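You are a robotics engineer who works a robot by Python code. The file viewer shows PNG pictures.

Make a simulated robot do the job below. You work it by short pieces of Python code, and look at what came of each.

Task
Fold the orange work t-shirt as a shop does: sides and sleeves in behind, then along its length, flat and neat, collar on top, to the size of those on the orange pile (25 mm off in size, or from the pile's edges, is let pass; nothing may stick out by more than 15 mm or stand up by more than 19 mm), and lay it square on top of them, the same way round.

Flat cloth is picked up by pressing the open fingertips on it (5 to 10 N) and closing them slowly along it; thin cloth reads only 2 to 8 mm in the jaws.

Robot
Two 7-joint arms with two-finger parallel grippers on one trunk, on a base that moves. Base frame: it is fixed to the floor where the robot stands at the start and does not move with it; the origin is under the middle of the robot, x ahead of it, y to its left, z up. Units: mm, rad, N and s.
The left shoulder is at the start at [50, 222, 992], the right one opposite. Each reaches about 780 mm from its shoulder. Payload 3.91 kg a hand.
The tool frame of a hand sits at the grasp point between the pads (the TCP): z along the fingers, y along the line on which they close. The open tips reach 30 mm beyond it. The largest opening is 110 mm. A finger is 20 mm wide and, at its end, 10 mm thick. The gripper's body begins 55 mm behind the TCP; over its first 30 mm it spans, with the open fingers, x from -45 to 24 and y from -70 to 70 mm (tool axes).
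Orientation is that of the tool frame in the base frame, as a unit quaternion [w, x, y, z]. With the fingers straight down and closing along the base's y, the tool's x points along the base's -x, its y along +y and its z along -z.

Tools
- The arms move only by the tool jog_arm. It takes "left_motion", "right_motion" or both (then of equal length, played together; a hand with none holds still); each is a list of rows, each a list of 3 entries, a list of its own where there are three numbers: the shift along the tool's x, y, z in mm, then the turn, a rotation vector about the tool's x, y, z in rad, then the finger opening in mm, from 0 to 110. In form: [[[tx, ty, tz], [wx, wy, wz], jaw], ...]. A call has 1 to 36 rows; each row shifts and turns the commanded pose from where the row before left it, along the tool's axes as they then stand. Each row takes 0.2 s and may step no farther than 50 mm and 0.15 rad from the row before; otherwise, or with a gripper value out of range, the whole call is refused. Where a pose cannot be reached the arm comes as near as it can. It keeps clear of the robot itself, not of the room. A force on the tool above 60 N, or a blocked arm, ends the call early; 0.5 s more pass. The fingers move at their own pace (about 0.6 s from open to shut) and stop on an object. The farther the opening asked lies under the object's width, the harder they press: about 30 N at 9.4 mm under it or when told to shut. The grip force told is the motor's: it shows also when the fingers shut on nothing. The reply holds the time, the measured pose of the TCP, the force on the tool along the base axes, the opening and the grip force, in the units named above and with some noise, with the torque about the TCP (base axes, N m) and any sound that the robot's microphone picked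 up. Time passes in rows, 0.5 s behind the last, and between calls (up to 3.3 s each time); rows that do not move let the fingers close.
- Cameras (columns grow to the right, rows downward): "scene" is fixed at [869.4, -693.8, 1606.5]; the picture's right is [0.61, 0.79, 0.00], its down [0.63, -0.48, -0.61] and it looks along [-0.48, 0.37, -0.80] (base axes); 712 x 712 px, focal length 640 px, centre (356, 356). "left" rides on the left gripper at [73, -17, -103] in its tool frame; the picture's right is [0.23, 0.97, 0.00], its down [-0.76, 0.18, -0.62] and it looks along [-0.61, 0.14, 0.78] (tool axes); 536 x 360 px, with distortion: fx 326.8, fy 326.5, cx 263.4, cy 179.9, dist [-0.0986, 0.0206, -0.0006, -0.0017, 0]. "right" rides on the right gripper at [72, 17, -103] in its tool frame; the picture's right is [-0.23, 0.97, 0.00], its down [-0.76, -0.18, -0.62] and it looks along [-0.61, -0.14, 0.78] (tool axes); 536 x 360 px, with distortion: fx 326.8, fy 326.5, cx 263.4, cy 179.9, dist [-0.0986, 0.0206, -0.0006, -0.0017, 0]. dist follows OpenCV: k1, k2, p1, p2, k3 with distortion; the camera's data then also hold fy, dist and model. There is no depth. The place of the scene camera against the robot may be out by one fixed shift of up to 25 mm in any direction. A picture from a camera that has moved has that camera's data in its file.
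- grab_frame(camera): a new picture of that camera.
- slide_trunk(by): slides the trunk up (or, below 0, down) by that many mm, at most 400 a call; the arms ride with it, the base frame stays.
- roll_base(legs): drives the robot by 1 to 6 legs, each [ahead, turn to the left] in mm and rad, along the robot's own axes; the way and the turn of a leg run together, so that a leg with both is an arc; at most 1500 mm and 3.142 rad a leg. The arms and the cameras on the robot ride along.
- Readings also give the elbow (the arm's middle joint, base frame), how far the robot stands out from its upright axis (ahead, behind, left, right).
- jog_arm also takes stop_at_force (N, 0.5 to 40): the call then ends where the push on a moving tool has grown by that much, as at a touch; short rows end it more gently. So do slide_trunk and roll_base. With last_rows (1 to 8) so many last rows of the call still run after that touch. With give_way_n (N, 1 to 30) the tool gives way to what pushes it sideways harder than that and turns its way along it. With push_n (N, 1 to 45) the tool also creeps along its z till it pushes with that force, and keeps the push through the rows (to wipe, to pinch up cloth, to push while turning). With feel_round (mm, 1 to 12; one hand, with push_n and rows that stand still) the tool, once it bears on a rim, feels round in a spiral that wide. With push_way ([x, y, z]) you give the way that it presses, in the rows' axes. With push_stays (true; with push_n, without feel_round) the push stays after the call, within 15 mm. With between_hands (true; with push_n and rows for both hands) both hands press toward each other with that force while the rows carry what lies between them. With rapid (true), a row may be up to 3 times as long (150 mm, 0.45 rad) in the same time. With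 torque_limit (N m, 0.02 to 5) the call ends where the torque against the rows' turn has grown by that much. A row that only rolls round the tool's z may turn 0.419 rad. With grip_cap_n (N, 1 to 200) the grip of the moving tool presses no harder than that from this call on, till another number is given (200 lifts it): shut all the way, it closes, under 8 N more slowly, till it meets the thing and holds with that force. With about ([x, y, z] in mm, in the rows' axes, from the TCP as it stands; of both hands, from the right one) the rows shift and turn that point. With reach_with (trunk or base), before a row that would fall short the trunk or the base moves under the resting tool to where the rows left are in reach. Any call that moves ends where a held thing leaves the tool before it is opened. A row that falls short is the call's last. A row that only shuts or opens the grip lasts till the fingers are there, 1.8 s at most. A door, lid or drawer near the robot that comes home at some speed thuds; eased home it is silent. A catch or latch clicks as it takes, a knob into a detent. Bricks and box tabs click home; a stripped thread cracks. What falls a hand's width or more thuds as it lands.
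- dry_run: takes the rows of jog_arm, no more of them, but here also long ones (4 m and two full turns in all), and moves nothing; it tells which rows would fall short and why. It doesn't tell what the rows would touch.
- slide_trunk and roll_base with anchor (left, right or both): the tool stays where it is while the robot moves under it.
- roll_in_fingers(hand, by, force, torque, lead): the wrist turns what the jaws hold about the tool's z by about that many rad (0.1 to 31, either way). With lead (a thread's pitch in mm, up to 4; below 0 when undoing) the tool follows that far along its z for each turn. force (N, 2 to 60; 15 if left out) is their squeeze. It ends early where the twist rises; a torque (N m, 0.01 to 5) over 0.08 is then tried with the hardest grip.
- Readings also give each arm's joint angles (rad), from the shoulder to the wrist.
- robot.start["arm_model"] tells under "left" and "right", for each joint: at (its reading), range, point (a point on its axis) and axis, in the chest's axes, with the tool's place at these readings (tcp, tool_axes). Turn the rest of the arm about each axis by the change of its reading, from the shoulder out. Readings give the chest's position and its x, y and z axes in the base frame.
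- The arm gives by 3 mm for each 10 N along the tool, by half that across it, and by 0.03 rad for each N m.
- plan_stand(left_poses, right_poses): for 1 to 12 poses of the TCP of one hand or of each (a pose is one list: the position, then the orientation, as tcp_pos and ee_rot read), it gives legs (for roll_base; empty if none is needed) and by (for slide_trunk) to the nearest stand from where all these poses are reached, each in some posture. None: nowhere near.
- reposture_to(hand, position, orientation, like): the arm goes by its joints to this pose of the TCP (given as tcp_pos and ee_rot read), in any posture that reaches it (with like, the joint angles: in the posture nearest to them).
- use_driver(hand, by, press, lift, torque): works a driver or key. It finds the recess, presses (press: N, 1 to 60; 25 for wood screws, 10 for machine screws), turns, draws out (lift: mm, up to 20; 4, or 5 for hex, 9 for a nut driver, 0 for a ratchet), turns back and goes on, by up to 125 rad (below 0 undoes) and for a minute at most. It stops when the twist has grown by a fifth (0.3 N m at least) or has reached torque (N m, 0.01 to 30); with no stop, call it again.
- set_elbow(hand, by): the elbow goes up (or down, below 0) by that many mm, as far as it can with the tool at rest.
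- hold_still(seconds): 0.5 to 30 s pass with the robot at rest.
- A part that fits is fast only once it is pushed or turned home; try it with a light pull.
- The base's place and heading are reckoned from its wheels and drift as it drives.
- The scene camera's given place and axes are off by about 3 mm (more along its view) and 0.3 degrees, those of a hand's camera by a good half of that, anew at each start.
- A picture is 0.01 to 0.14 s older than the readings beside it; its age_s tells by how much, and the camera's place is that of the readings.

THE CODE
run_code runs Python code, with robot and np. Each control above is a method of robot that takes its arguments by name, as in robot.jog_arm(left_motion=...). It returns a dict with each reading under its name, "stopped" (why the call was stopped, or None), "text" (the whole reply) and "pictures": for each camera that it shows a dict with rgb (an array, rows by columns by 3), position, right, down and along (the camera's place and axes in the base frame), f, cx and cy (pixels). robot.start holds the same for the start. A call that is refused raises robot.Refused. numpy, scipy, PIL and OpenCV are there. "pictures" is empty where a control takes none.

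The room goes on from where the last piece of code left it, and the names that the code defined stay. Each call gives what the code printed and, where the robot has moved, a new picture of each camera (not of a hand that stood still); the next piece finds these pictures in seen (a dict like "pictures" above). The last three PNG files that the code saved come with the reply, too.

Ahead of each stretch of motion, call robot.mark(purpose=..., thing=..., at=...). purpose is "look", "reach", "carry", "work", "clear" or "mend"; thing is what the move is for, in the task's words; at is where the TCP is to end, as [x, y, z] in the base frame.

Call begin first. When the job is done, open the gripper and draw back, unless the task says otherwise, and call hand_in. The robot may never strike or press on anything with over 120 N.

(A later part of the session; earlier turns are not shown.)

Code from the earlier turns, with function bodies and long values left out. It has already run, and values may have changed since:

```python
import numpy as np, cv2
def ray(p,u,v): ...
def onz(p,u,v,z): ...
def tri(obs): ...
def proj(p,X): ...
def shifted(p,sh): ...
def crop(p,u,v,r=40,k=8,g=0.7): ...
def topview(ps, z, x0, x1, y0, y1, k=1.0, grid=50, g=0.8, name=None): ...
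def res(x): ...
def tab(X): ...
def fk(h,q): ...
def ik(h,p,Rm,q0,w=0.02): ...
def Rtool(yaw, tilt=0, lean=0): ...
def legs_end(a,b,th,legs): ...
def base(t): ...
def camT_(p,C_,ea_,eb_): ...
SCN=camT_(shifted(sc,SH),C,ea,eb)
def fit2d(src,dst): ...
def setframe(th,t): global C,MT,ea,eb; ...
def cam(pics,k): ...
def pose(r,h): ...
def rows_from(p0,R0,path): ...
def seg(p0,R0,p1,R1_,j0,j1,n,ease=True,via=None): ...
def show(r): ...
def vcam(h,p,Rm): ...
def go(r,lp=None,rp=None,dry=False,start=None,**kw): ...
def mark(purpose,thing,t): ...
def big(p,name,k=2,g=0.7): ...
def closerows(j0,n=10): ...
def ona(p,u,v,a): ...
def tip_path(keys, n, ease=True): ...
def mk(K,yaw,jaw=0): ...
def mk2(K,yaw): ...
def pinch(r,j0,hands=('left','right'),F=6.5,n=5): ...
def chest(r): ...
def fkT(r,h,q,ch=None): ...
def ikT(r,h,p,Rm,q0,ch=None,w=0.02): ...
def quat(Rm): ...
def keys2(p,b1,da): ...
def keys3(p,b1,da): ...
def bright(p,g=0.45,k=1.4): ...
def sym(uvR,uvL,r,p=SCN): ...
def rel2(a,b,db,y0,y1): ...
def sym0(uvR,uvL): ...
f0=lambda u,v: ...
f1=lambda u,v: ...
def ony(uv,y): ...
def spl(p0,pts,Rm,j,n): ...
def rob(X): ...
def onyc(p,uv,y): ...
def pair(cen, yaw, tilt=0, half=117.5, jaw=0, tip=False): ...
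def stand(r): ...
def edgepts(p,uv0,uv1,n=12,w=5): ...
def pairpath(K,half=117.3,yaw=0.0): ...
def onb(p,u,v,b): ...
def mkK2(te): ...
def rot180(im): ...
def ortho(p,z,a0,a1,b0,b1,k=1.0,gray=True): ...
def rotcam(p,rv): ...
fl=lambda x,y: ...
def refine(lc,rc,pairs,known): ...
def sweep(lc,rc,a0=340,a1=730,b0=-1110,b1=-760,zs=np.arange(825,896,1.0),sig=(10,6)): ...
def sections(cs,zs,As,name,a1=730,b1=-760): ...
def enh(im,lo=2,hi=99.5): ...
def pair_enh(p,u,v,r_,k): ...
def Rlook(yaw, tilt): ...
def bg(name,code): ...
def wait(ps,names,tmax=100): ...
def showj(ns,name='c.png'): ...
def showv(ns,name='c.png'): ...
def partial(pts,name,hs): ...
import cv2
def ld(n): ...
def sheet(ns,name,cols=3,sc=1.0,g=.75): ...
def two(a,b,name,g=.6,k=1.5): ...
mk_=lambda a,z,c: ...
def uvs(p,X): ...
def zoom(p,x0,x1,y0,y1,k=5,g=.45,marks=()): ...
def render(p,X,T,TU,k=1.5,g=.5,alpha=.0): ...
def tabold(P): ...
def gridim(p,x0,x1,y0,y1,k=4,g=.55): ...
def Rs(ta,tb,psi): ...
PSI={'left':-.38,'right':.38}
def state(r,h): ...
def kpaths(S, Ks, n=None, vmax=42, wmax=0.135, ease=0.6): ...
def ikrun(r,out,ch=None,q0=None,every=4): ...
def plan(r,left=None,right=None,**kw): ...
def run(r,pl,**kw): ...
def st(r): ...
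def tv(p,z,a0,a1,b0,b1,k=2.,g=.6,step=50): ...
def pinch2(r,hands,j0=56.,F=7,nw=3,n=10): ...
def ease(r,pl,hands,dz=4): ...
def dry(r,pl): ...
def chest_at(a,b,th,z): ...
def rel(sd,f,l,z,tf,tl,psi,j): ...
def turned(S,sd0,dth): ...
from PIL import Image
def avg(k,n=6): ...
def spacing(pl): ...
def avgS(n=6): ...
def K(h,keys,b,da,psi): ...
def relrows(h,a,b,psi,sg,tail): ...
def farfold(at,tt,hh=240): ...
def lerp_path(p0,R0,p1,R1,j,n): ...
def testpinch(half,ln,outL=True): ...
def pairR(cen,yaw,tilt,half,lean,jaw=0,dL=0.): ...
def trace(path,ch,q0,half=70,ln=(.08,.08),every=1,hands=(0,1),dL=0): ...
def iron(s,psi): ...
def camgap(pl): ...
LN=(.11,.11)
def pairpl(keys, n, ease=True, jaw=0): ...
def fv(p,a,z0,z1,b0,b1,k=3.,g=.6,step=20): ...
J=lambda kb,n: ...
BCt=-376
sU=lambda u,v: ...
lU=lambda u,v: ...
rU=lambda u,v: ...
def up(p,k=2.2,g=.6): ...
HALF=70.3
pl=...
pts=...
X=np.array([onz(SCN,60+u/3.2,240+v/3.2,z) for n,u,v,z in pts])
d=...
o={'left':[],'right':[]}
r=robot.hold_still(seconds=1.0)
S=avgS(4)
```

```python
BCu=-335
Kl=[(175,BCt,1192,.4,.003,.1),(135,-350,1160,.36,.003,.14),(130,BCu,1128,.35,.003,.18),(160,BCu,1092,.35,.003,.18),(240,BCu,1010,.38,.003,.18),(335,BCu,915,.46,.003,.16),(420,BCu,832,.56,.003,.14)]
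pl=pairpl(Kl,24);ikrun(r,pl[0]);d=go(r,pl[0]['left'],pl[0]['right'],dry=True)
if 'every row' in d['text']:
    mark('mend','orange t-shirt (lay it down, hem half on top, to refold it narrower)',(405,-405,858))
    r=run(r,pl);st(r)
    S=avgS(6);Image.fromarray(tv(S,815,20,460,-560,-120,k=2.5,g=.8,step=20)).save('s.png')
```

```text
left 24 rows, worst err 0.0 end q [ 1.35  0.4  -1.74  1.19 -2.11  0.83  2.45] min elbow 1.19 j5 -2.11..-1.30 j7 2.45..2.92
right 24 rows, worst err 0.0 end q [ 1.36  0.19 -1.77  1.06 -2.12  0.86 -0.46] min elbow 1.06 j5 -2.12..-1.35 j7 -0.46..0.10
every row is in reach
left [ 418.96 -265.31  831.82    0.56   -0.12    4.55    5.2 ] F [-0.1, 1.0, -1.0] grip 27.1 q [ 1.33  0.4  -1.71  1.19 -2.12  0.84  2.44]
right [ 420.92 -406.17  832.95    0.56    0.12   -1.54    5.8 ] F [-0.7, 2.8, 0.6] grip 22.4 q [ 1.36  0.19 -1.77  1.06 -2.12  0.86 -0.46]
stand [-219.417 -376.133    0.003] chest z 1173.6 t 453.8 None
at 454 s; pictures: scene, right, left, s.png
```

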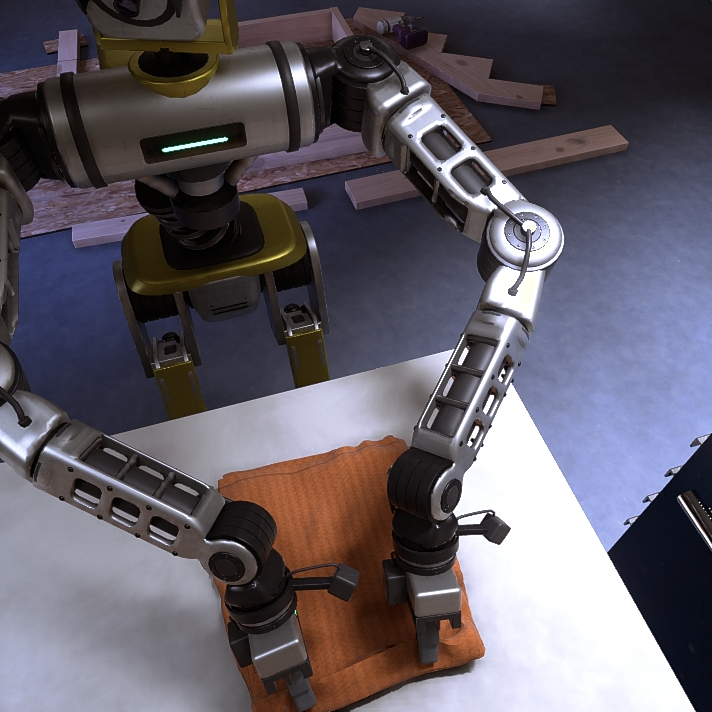

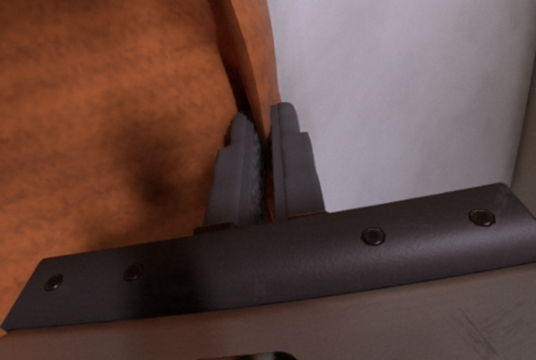

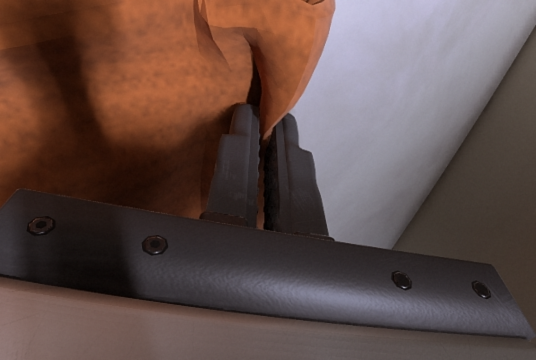

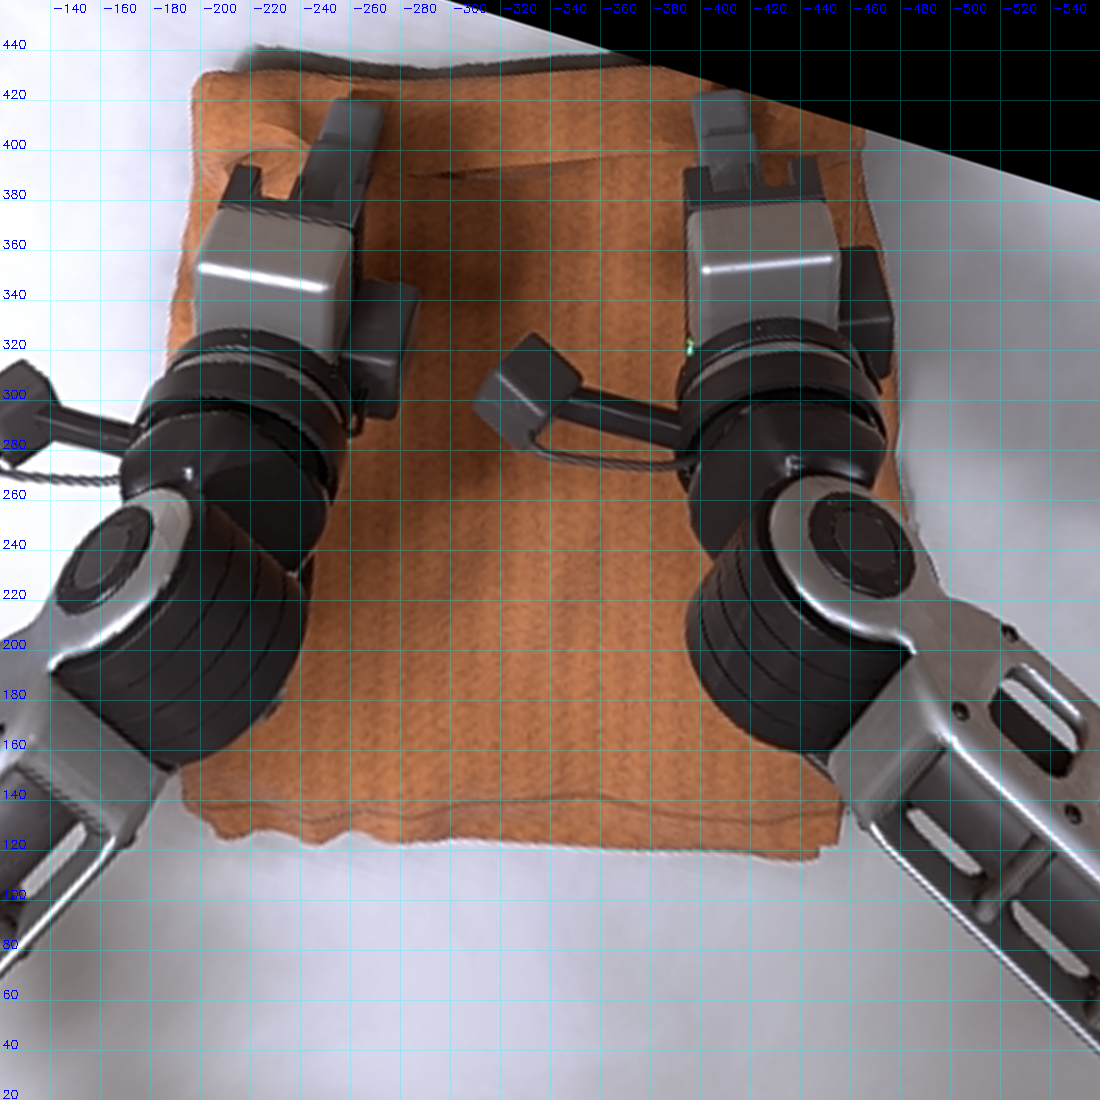

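```python
import inspect, linecache
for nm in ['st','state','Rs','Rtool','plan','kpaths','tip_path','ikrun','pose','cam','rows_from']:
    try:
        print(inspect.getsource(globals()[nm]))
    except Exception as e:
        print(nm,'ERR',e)
from PIL import Image
S=avgS()
Image.fromarray(S['rgb'].astype(np.uint8)).resize((1068,1068)).save('s.png')
Image.fromarray(tv(S,815,50,520,-560,-100,k=2.2)).save('t.png')
print(PSI)
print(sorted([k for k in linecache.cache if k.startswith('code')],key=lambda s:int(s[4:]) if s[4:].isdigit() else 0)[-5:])
```

```text
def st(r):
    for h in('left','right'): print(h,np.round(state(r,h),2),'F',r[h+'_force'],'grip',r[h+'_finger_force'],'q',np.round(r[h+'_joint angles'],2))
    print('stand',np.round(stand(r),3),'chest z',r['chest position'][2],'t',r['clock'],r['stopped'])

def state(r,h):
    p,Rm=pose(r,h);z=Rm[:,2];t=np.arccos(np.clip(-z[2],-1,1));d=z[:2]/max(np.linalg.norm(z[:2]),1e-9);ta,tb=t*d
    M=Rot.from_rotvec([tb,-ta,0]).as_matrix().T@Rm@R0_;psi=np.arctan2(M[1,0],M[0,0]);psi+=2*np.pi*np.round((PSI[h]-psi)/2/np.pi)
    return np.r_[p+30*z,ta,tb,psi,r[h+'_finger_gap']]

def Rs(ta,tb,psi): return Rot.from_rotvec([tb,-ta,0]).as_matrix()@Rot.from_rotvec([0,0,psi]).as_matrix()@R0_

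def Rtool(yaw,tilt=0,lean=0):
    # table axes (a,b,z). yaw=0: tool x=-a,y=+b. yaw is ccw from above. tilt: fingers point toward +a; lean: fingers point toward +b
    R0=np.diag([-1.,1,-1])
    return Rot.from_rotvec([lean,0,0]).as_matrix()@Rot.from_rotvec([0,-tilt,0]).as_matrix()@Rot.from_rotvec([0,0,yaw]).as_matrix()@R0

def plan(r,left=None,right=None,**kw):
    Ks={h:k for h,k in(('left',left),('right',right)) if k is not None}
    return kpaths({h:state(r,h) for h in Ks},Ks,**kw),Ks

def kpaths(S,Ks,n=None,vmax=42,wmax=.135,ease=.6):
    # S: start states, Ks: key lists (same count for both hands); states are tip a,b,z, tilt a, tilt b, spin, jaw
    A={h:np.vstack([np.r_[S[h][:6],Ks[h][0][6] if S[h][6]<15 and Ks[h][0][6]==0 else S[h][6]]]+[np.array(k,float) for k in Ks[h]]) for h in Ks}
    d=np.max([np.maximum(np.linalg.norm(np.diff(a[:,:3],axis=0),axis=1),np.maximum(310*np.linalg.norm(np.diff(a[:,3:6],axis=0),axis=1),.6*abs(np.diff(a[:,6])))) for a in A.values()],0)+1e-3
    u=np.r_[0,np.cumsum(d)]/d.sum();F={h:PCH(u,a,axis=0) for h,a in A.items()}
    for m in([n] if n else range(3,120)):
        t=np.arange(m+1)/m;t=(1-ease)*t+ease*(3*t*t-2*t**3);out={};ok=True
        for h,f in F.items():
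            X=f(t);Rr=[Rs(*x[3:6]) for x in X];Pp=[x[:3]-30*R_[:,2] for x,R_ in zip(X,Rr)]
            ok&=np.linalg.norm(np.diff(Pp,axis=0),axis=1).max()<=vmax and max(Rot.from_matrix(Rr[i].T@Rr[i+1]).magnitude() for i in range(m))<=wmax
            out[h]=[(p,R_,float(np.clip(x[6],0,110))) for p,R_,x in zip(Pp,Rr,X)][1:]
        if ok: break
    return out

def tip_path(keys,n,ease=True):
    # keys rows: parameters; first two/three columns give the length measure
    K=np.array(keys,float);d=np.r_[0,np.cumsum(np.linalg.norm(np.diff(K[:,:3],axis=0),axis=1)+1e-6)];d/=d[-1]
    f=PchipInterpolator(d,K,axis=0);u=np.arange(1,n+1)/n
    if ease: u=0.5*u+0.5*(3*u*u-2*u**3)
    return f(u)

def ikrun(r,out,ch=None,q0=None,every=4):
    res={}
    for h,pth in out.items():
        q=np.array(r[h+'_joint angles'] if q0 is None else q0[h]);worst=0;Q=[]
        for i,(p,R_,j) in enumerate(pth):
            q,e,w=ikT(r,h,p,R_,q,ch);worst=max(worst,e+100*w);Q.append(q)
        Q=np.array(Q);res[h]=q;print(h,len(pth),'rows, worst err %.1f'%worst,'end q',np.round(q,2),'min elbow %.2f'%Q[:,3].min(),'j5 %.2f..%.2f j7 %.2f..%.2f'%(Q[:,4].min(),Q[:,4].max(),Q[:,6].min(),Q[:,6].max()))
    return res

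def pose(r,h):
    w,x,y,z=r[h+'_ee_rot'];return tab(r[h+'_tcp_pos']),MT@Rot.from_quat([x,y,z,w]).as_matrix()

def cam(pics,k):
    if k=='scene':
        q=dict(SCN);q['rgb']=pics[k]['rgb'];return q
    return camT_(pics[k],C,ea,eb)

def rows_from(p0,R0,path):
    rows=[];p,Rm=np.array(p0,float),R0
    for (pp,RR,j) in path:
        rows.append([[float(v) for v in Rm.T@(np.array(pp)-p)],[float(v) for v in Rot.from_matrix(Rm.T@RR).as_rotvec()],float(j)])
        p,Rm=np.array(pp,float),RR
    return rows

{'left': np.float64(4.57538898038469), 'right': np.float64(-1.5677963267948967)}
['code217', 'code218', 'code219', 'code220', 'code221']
at 456 s; pictures: s.png, t.png
```

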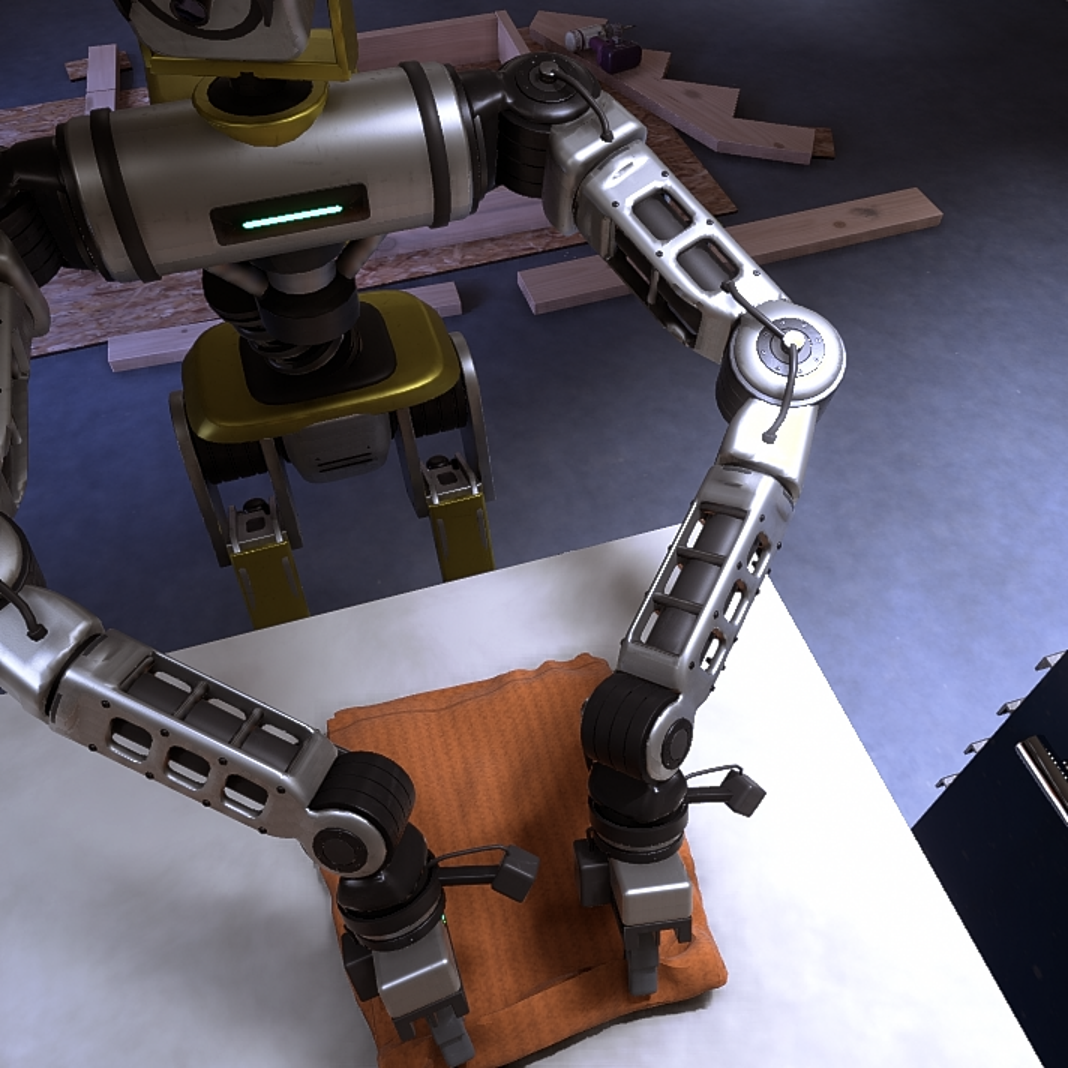

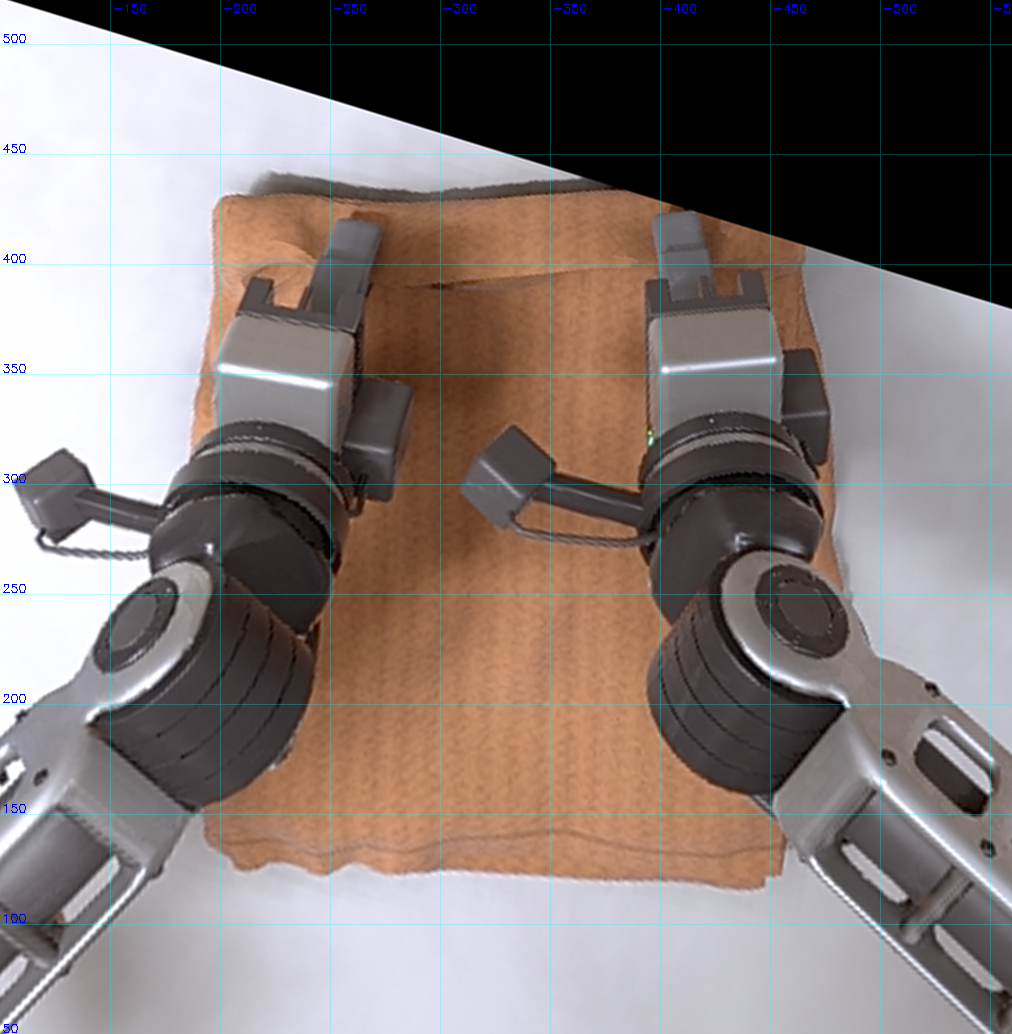

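```python
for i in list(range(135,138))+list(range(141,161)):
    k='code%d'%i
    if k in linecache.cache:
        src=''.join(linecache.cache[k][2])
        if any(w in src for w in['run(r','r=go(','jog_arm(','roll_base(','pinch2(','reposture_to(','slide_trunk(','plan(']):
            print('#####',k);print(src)
L=avg('left',3);R=avg('right',3)
Image.fromarray(np.vstack([cv2.resize(np.clip(255*(X['rgb']/190)**.6,0,255).astype(np.uint8),None,fx=1.8,fy=1.8,interpolation=cv2.INTER_CUBIC) for X in(L,R)])).save('s.png')
```

```text
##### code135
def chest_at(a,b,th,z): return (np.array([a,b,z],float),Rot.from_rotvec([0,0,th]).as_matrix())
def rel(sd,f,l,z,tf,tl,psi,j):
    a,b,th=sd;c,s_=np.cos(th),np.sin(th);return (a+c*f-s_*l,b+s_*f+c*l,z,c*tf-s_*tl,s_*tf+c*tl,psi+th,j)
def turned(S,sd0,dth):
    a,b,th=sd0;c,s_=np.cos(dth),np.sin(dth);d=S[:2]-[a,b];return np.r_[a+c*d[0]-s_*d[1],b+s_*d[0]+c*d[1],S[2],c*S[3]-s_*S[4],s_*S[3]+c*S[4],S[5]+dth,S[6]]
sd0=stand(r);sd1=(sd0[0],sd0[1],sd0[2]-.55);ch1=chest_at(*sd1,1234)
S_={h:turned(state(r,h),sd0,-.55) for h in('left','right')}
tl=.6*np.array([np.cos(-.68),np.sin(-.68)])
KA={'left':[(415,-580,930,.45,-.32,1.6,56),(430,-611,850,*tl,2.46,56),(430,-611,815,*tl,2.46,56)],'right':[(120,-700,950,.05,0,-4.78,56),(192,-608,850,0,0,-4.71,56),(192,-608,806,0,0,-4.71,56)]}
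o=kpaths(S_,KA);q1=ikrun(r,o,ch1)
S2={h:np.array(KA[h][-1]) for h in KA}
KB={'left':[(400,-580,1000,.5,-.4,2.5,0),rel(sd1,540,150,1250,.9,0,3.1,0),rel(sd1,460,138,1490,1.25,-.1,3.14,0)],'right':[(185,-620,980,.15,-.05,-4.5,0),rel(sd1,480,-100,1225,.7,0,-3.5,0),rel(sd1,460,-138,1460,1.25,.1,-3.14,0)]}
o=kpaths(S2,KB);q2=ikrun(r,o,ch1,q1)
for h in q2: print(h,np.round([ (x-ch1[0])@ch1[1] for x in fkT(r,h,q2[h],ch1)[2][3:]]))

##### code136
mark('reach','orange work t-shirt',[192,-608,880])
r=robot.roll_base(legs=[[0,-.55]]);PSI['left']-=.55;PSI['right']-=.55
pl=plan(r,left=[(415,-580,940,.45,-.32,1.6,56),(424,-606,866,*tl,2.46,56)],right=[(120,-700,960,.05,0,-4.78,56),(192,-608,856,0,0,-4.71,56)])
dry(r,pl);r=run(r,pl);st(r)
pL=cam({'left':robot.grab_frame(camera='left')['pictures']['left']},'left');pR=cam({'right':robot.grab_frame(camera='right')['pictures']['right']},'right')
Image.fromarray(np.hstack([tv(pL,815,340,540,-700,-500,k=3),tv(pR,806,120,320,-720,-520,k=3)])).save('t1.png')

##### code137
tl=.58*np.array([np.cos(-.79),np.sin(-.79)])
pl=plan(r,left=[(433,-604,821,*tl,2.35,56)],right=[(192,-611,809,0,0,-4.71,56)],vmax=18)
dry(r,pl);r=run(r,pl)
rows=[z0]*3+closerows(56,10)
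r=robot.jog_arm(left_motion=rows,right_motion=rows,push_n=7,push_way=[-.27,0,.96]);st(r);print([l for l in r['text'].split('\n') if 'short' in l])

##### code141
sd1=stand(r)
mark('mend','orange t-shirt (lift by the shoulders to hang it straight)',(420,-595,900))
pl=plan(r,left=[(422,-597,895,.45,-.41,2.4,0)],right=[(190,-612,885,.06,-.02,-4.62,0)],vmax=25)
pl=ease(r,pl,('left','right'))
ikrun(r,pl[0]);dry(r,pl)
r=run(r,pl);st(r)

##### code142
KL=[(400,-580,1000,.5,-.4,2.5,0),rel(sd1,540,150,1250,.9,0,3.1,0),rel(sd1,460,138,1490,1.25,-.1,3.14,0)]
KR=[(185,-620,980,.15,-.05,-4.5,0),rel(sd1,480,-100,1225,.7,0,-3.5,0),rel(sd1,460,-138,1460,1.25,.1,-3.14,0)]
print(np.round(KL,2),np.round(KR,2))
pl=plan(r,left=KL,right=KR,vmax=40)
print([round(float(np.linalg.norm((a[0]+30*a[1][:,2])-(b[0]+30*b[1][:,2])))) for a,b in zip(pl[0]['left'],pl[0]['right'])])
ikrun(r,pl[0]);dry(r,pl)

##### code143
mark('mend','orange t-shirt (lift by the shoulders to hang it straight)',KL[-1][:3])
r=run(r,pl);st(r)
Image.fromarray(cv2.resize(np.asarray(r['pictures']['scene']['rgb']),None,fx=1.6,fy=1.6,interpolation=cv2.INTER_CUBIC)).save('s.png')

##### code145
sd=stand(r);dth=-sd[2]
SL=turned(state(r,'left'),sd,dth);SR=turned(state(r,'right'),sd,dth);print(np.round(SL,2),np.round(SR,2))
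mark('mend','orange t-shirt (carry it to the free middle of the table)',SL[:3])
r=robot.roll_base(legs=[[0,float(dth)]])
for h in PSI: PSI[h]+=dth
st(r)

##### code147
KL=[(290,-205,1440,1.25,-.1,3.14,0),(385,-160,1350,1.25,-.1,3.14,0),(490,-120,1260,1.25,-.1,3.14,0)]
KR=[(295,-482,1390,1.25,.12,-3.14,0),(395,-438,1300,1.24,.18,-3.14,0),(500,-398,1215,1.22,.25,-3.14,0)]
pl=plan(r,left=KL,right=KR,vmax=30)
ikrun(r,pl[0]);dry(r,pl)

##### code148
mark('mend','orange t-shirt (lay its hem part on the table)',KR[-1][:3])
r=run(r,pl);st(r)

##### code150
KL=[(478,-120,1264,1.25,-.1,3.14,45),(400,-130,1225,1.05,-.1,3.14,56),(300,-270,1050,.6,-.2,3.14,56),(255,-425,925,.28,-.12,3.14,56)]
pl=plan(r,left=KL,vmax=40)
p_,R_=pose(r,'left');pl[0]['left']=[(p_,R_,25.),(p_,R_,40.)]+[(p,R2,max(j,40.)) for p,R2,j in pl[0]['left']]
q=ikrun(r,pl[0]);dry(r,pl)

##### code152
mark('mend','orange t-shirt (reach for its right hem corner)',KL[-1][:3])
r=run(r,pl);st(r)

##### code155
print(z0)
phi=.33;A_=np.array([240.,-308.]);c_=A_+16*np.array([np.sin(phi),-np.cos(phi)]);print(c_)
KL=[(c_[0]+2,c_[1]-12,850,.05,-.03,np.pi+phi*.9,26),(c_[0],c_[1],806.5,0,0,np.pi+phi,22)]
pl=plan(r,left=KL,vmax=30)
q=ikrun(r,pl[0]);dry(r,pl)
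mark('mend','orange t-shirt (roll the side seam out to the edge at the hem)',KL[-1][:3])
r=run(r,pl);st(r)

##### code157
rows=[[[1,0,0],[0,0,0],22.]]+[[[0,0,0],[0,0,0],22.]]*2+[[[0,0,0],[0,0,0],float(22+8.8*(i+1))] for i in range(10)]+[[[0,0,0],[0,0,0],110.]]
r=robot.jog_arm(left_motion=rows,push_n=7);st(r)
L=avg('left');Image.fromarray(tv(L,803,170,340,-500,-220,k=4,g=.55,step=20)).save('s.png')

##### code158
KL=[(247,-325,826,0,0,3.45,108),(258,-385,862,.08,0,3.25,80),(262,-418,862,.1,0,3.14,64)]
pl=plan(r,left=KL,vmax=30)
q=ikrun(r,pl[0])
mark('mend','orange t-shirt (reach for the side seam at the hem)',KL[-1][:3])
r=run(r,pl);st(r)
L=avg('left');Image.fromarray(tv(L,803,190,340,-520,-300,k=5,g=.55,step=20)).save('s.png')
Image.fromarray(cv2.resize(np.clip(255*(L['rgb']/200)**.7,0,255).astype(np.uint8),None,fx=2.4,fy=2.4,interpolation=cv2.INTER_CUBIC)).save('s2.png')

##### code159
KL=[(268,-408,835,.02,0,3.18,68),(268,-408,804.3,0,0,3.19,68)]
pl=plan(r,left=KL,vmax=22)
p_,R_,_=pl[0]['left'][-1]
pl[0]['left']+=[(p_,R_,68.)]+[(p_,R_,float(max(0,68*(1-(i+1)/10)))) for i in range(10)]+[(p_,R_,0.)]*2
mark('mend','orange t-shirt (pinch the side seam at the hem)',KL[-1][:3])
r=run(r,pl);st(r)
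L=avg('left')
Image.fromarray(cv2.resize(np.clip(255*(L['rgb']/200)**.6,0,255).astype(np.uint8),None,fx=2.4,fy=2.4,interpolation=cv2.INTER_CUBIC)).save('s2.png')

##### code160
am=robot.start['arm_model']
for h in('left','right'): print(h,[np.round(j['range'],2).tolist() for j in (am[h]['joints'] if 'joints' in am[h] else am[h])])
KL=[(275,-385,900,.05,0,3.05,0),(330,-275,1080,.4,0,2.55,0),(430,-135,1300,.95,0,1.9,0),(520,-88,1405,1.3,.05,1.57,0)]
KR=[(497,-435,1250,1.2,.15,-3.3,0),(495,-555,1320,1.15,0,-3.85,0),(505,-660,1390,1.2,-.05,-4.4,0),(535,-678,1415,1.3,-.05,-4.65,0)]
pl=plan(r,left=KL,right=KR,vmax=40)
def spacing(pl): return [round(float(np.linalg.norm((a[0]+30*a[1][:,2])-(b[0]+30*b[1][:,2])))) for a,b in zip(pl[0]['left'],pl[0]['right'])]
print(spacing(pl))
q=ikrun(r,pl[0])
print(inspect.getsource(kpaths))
at 456 s; pictures: s.png
```

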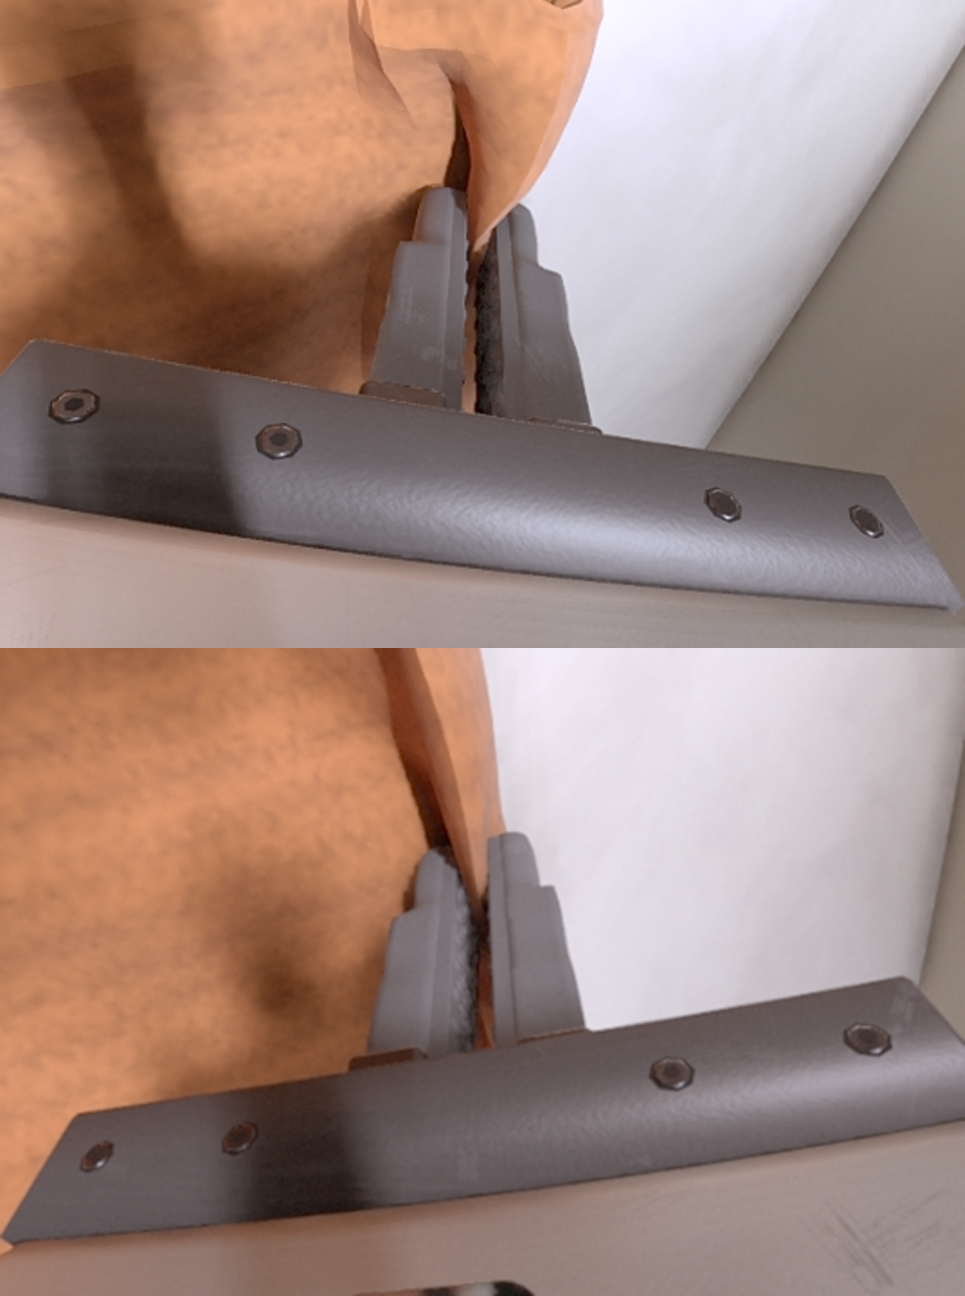

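```python
KL=[(412,-263,843,.55,-.11,4.55,34),(385,-258,885,.48,-.08,4.45,46),(300,-262,950,.25,0,3.9,60)]
KR=[(414,-408,844,.55,.11,-1.54,34),(387,-425,890,.48,.08,-1.65,46),(285,-570,965,.2,.05,-2.5,60)]
pl=plan(r,left=KL,right=KR,vmax=36)
for h in pl[0]:
    p_,R_=pose(r,h);pl[0][h]=[(p_,R_,26.)]+[(p,R2,max(j,32.)) for p,R2,j in pl[0][h]]
q=ikrun(r,pl[0]);print(camgap(pl));dry(r,pl)
```

```text
left 12 rows, worst err 0.0 end q [ 1.65  0.53 -1.71  1.63 -1.74  1.36  1.87] min elbow 1.19 j5 -2.12..-1.74 j7 1.87..2.46
right 12 rows, worst err 0.0 end q [ 1.59  0.81 -1.58  1.73 -1.69  1.42  0.29] min elbow 1.05 j5 -2.12..-1.69 j7 -0.46..0.29
[18, 20, 24, 30, 41, 49, 64, 87, 113, 140, 164, 181]
every row is in reach
at 456 s; pictures: scene
```

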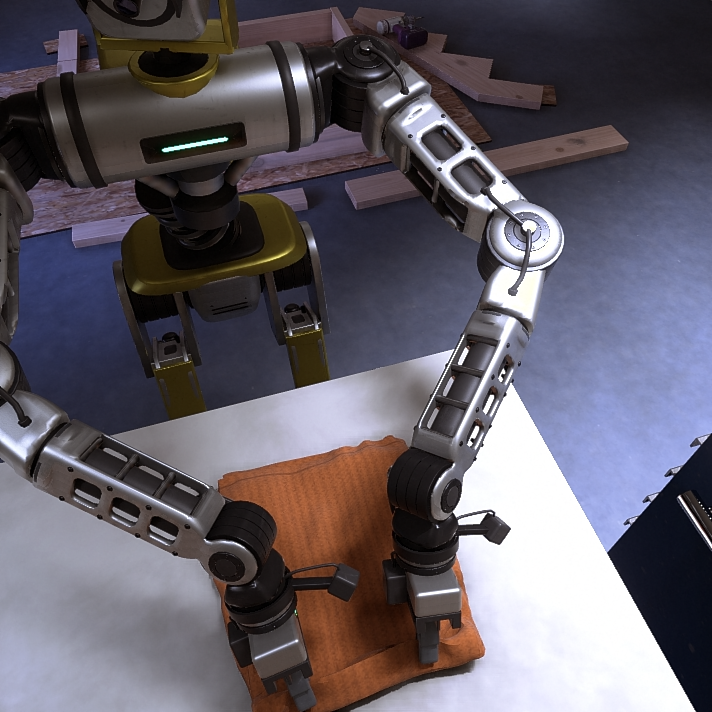

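```python
mark('mend','orange t-shirt (let go of the crease, go to its open end)',(285,-570,995))
r=run(r,pl);st(r)
S=avgS(6);Image.fromarray(tv(S,812,40,480,-560,-120,k=2.4,g=.8,step=20)).save('s.png')
L=avg('left',3);R=avg('right',3)
Image.fromarray(np.vstack([cv2.resize(np.clip(255*(X['rgb']/190)**.6,0,255).astype(np.uint8),None,fx=1.8,fy=1.8,interpolation=cv2.INTER_CUBIC) for X in(L,R)])).save('s2.png')
```

```text
left [ 299.78 -262.34  949.96    0.25    0.01    3.9    60.3 ] F [0.0, 1.5, -0.8] grip 0.0 q [ 1.68  0.52 -1.75  1.63 -1.72  1.34  1.89]
right [ 285.4  -569.7   964.66    0.2     0.05   -2.5    58.  ] F [0.5, 0.4, -0.4] grip 0.0 q [ 1.59  0.81 -1.56  1.73 -1.69  1.42  0.29]
stand [-219.417 -376.133    0.003] chest z 1171.1 t 459.4 None
at 459 s; pictures: scene, right, left, s.png, s2.png
```

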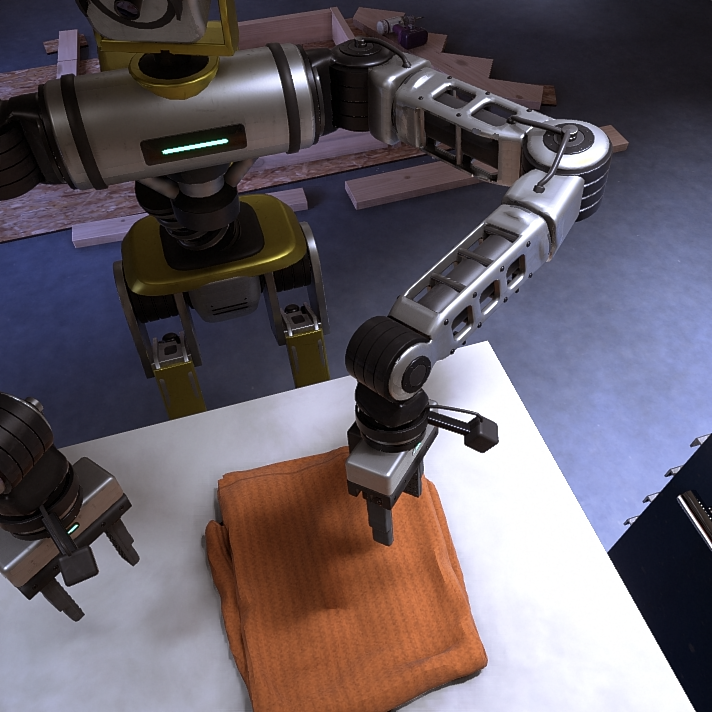

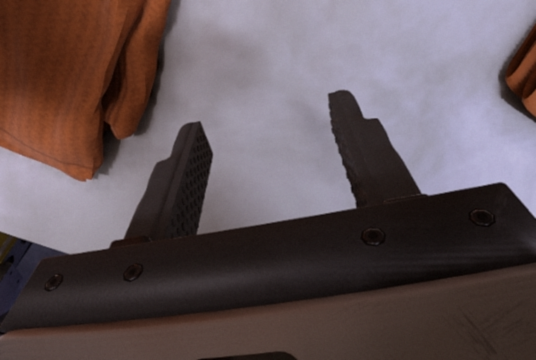

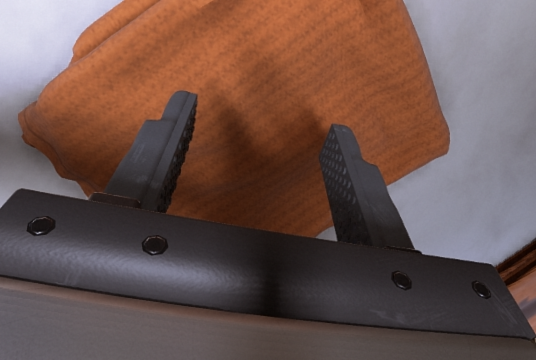

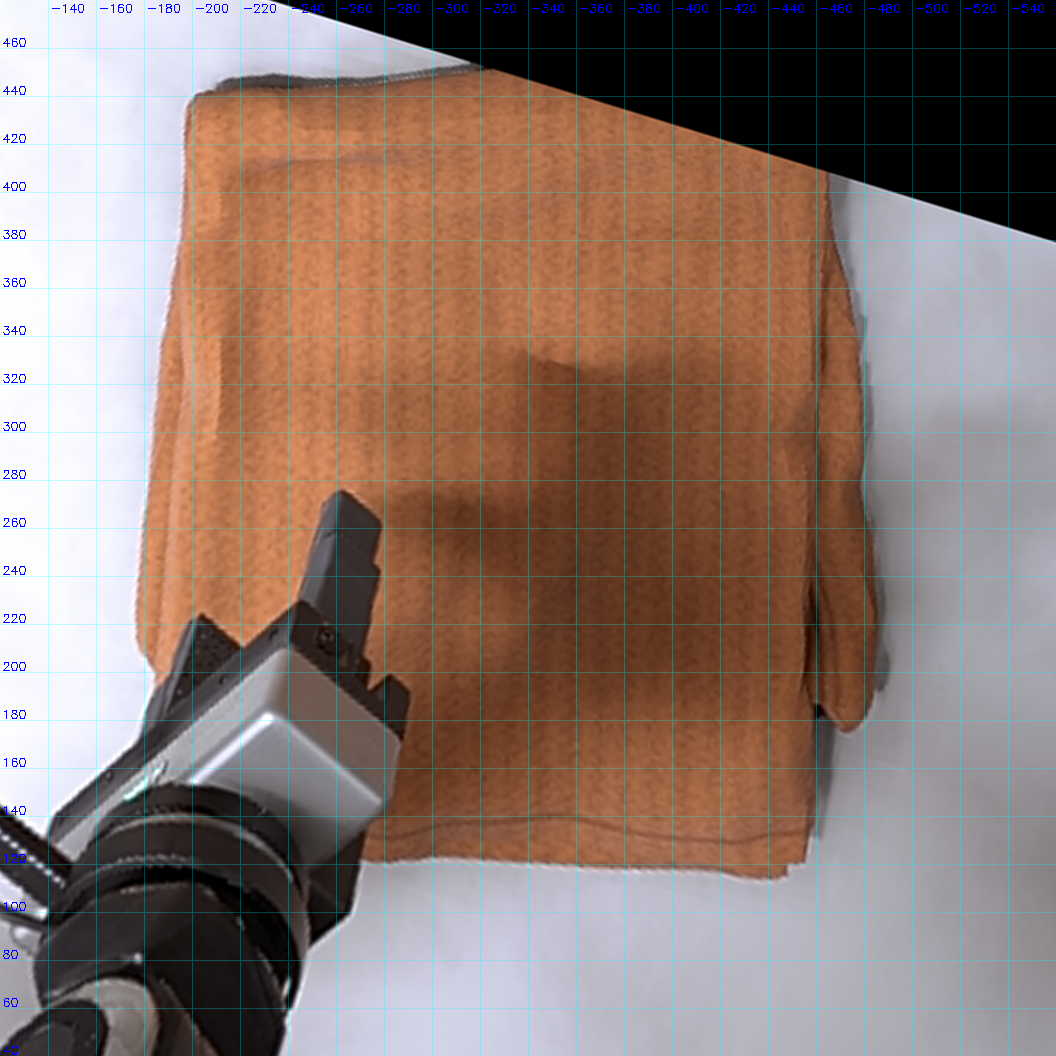

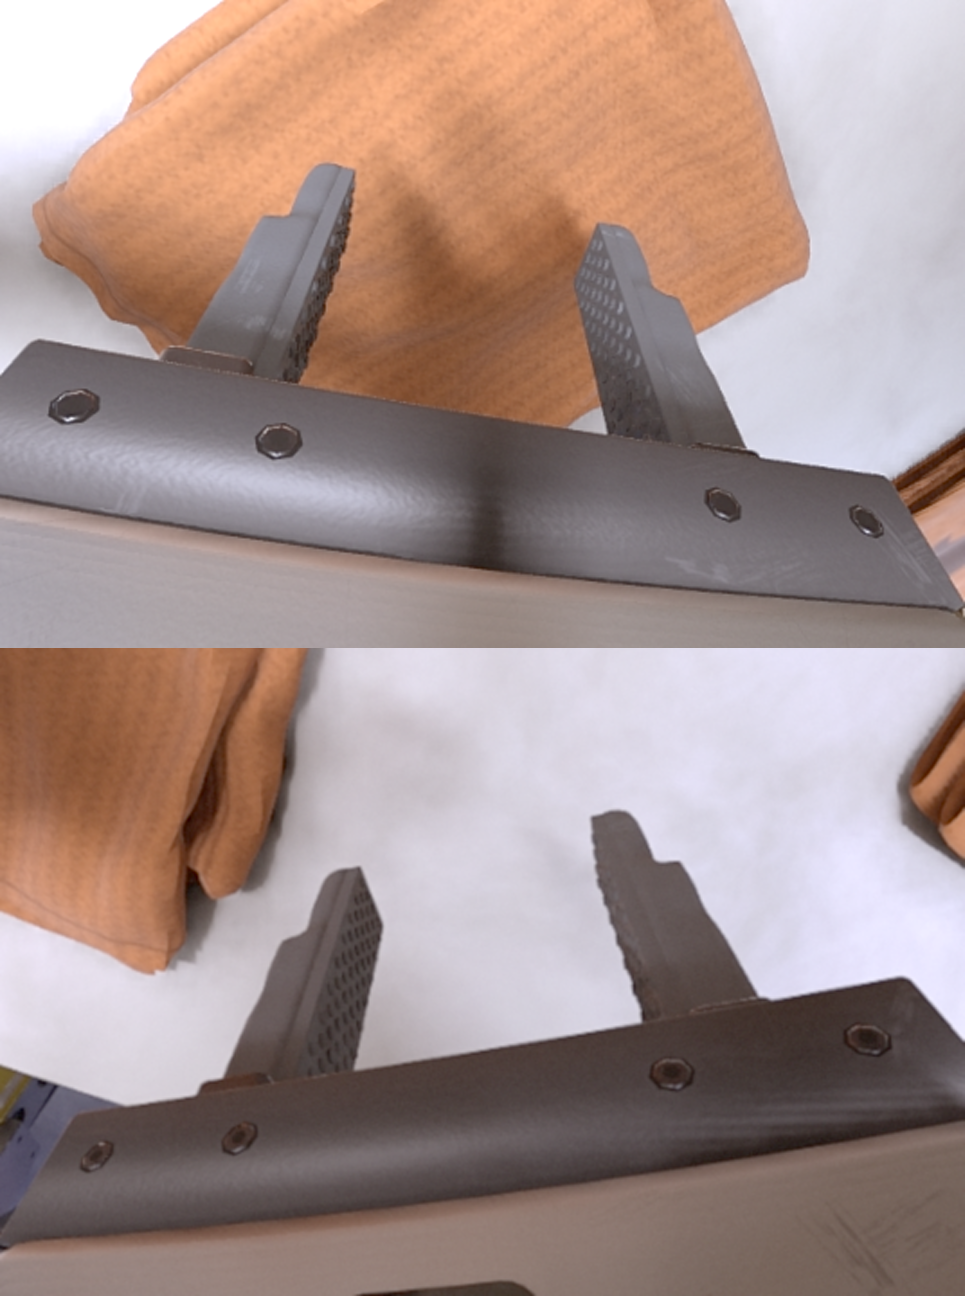

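```python
L=avg('left',6)
Image.fromarray(tv(L,810,80,340,-320,-120,k=4,g=.6,step=20)).save('s.png')
Image.fromarray(cv2.resize(np.clip(255*(L['rgb'][0:240,0:240]/190)**.7,0,255).astype(np.uint8),None,fx=4,fy=4,interpolation=cv2.INTER_CUBIC)).save('s2.png')
print(L['position'])
```

```text
[ 305.39740982 -200.8616274  1088.6       ]
at 459 s; pictures: s.png, s2.png
```

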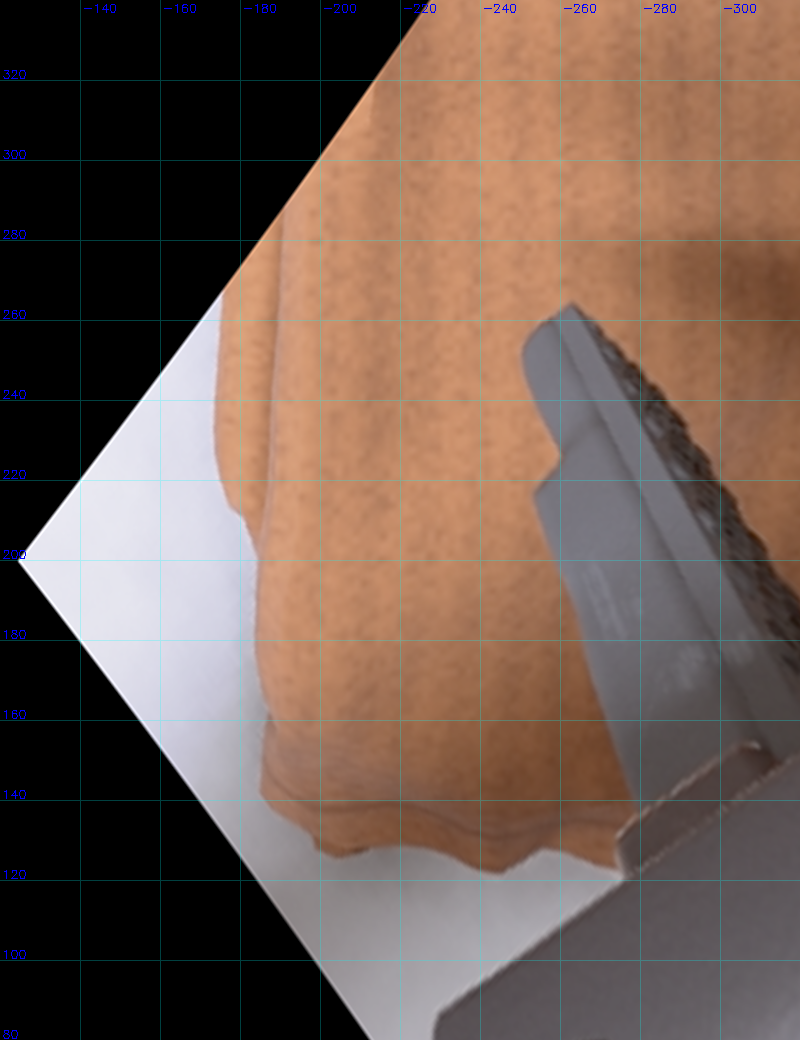

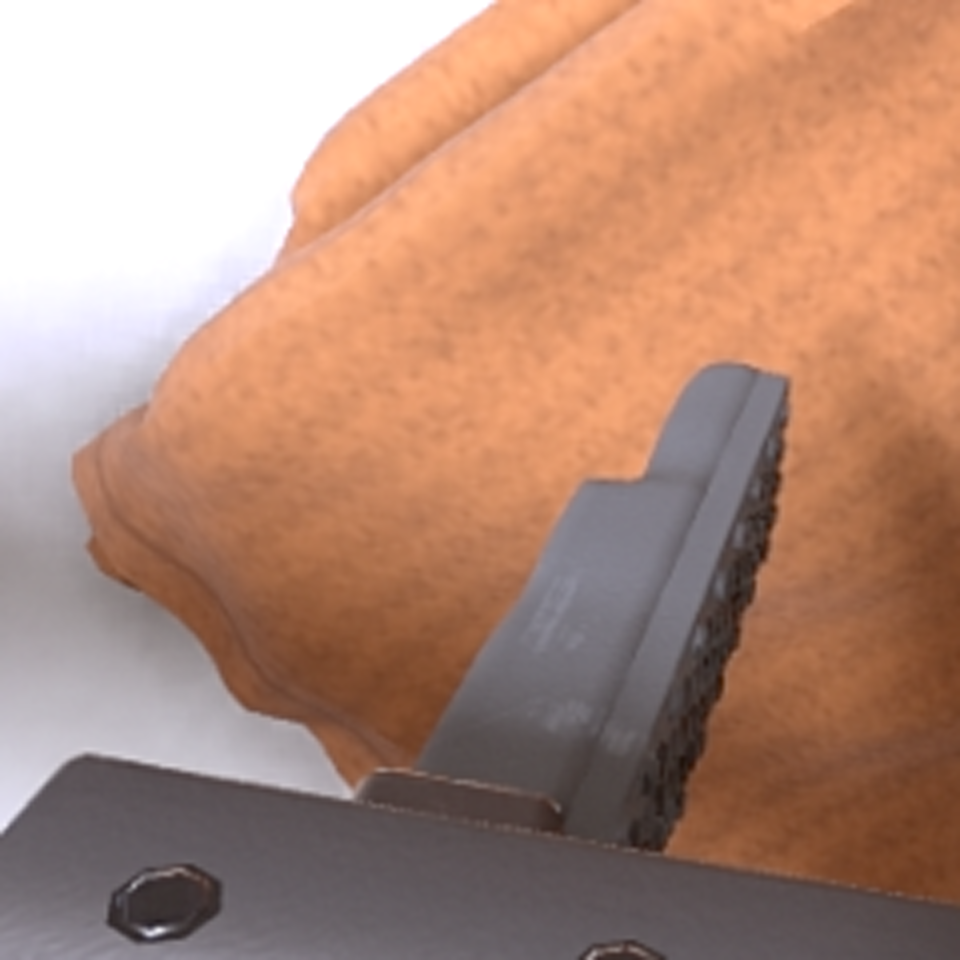

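```python
KL=[(190,-215,890,.08,0,3.35,54),(142,-204,845,0,0,3.14,52),(142,-204,810,0,0,3.14,52)]
pl=plan(r,left=KL,vmax=30);q=ikrun(r,pl[0]);dry(r,pl)
mark('mend','orange t-shirt (reach for its left hem corner)',(142,-204,836))
r=run(r,pl);st(r)
L=avg('left',3)
Image.fromarray(cv2.resize(np.clip(255*(L['rgb']/190)**.6,0,255).astype(np.uint8),None,fx=2,fy=2,interpolation=cv2.INTER_CUBIC)).save('s2.png')
```

```text
left 12 rows, worst err 0.0 end q [ 1.47  0.79 -1.96  2.01 -1.84  1.19  1.28] min elbow 1.66 j5 -1.84..-1.69 j7 1.28..1.85
every row is in reach
left [ 142.7  -203.94  809.6    -0.     -0.      3.14   51.3 ] F [1.0, 0.7, 0.6] grip 0.0 q [ 1.45  0.79 -1.95  2.   -1.85  1.19  1.27]
right [ 285.3  -569.68  964.76    0.2     0.05   -2.5    58.  ] F [0.2, 1.2, -1.5] grip 0.0 q [ 1.58  0.81 -1.56  1.73 -1.7   1.42  0.29]
stand [-219.417 -376.133    0.003] chest z 1174.1 t 462.2 None
at 462 s; pictures: scene, left, s2.png
```

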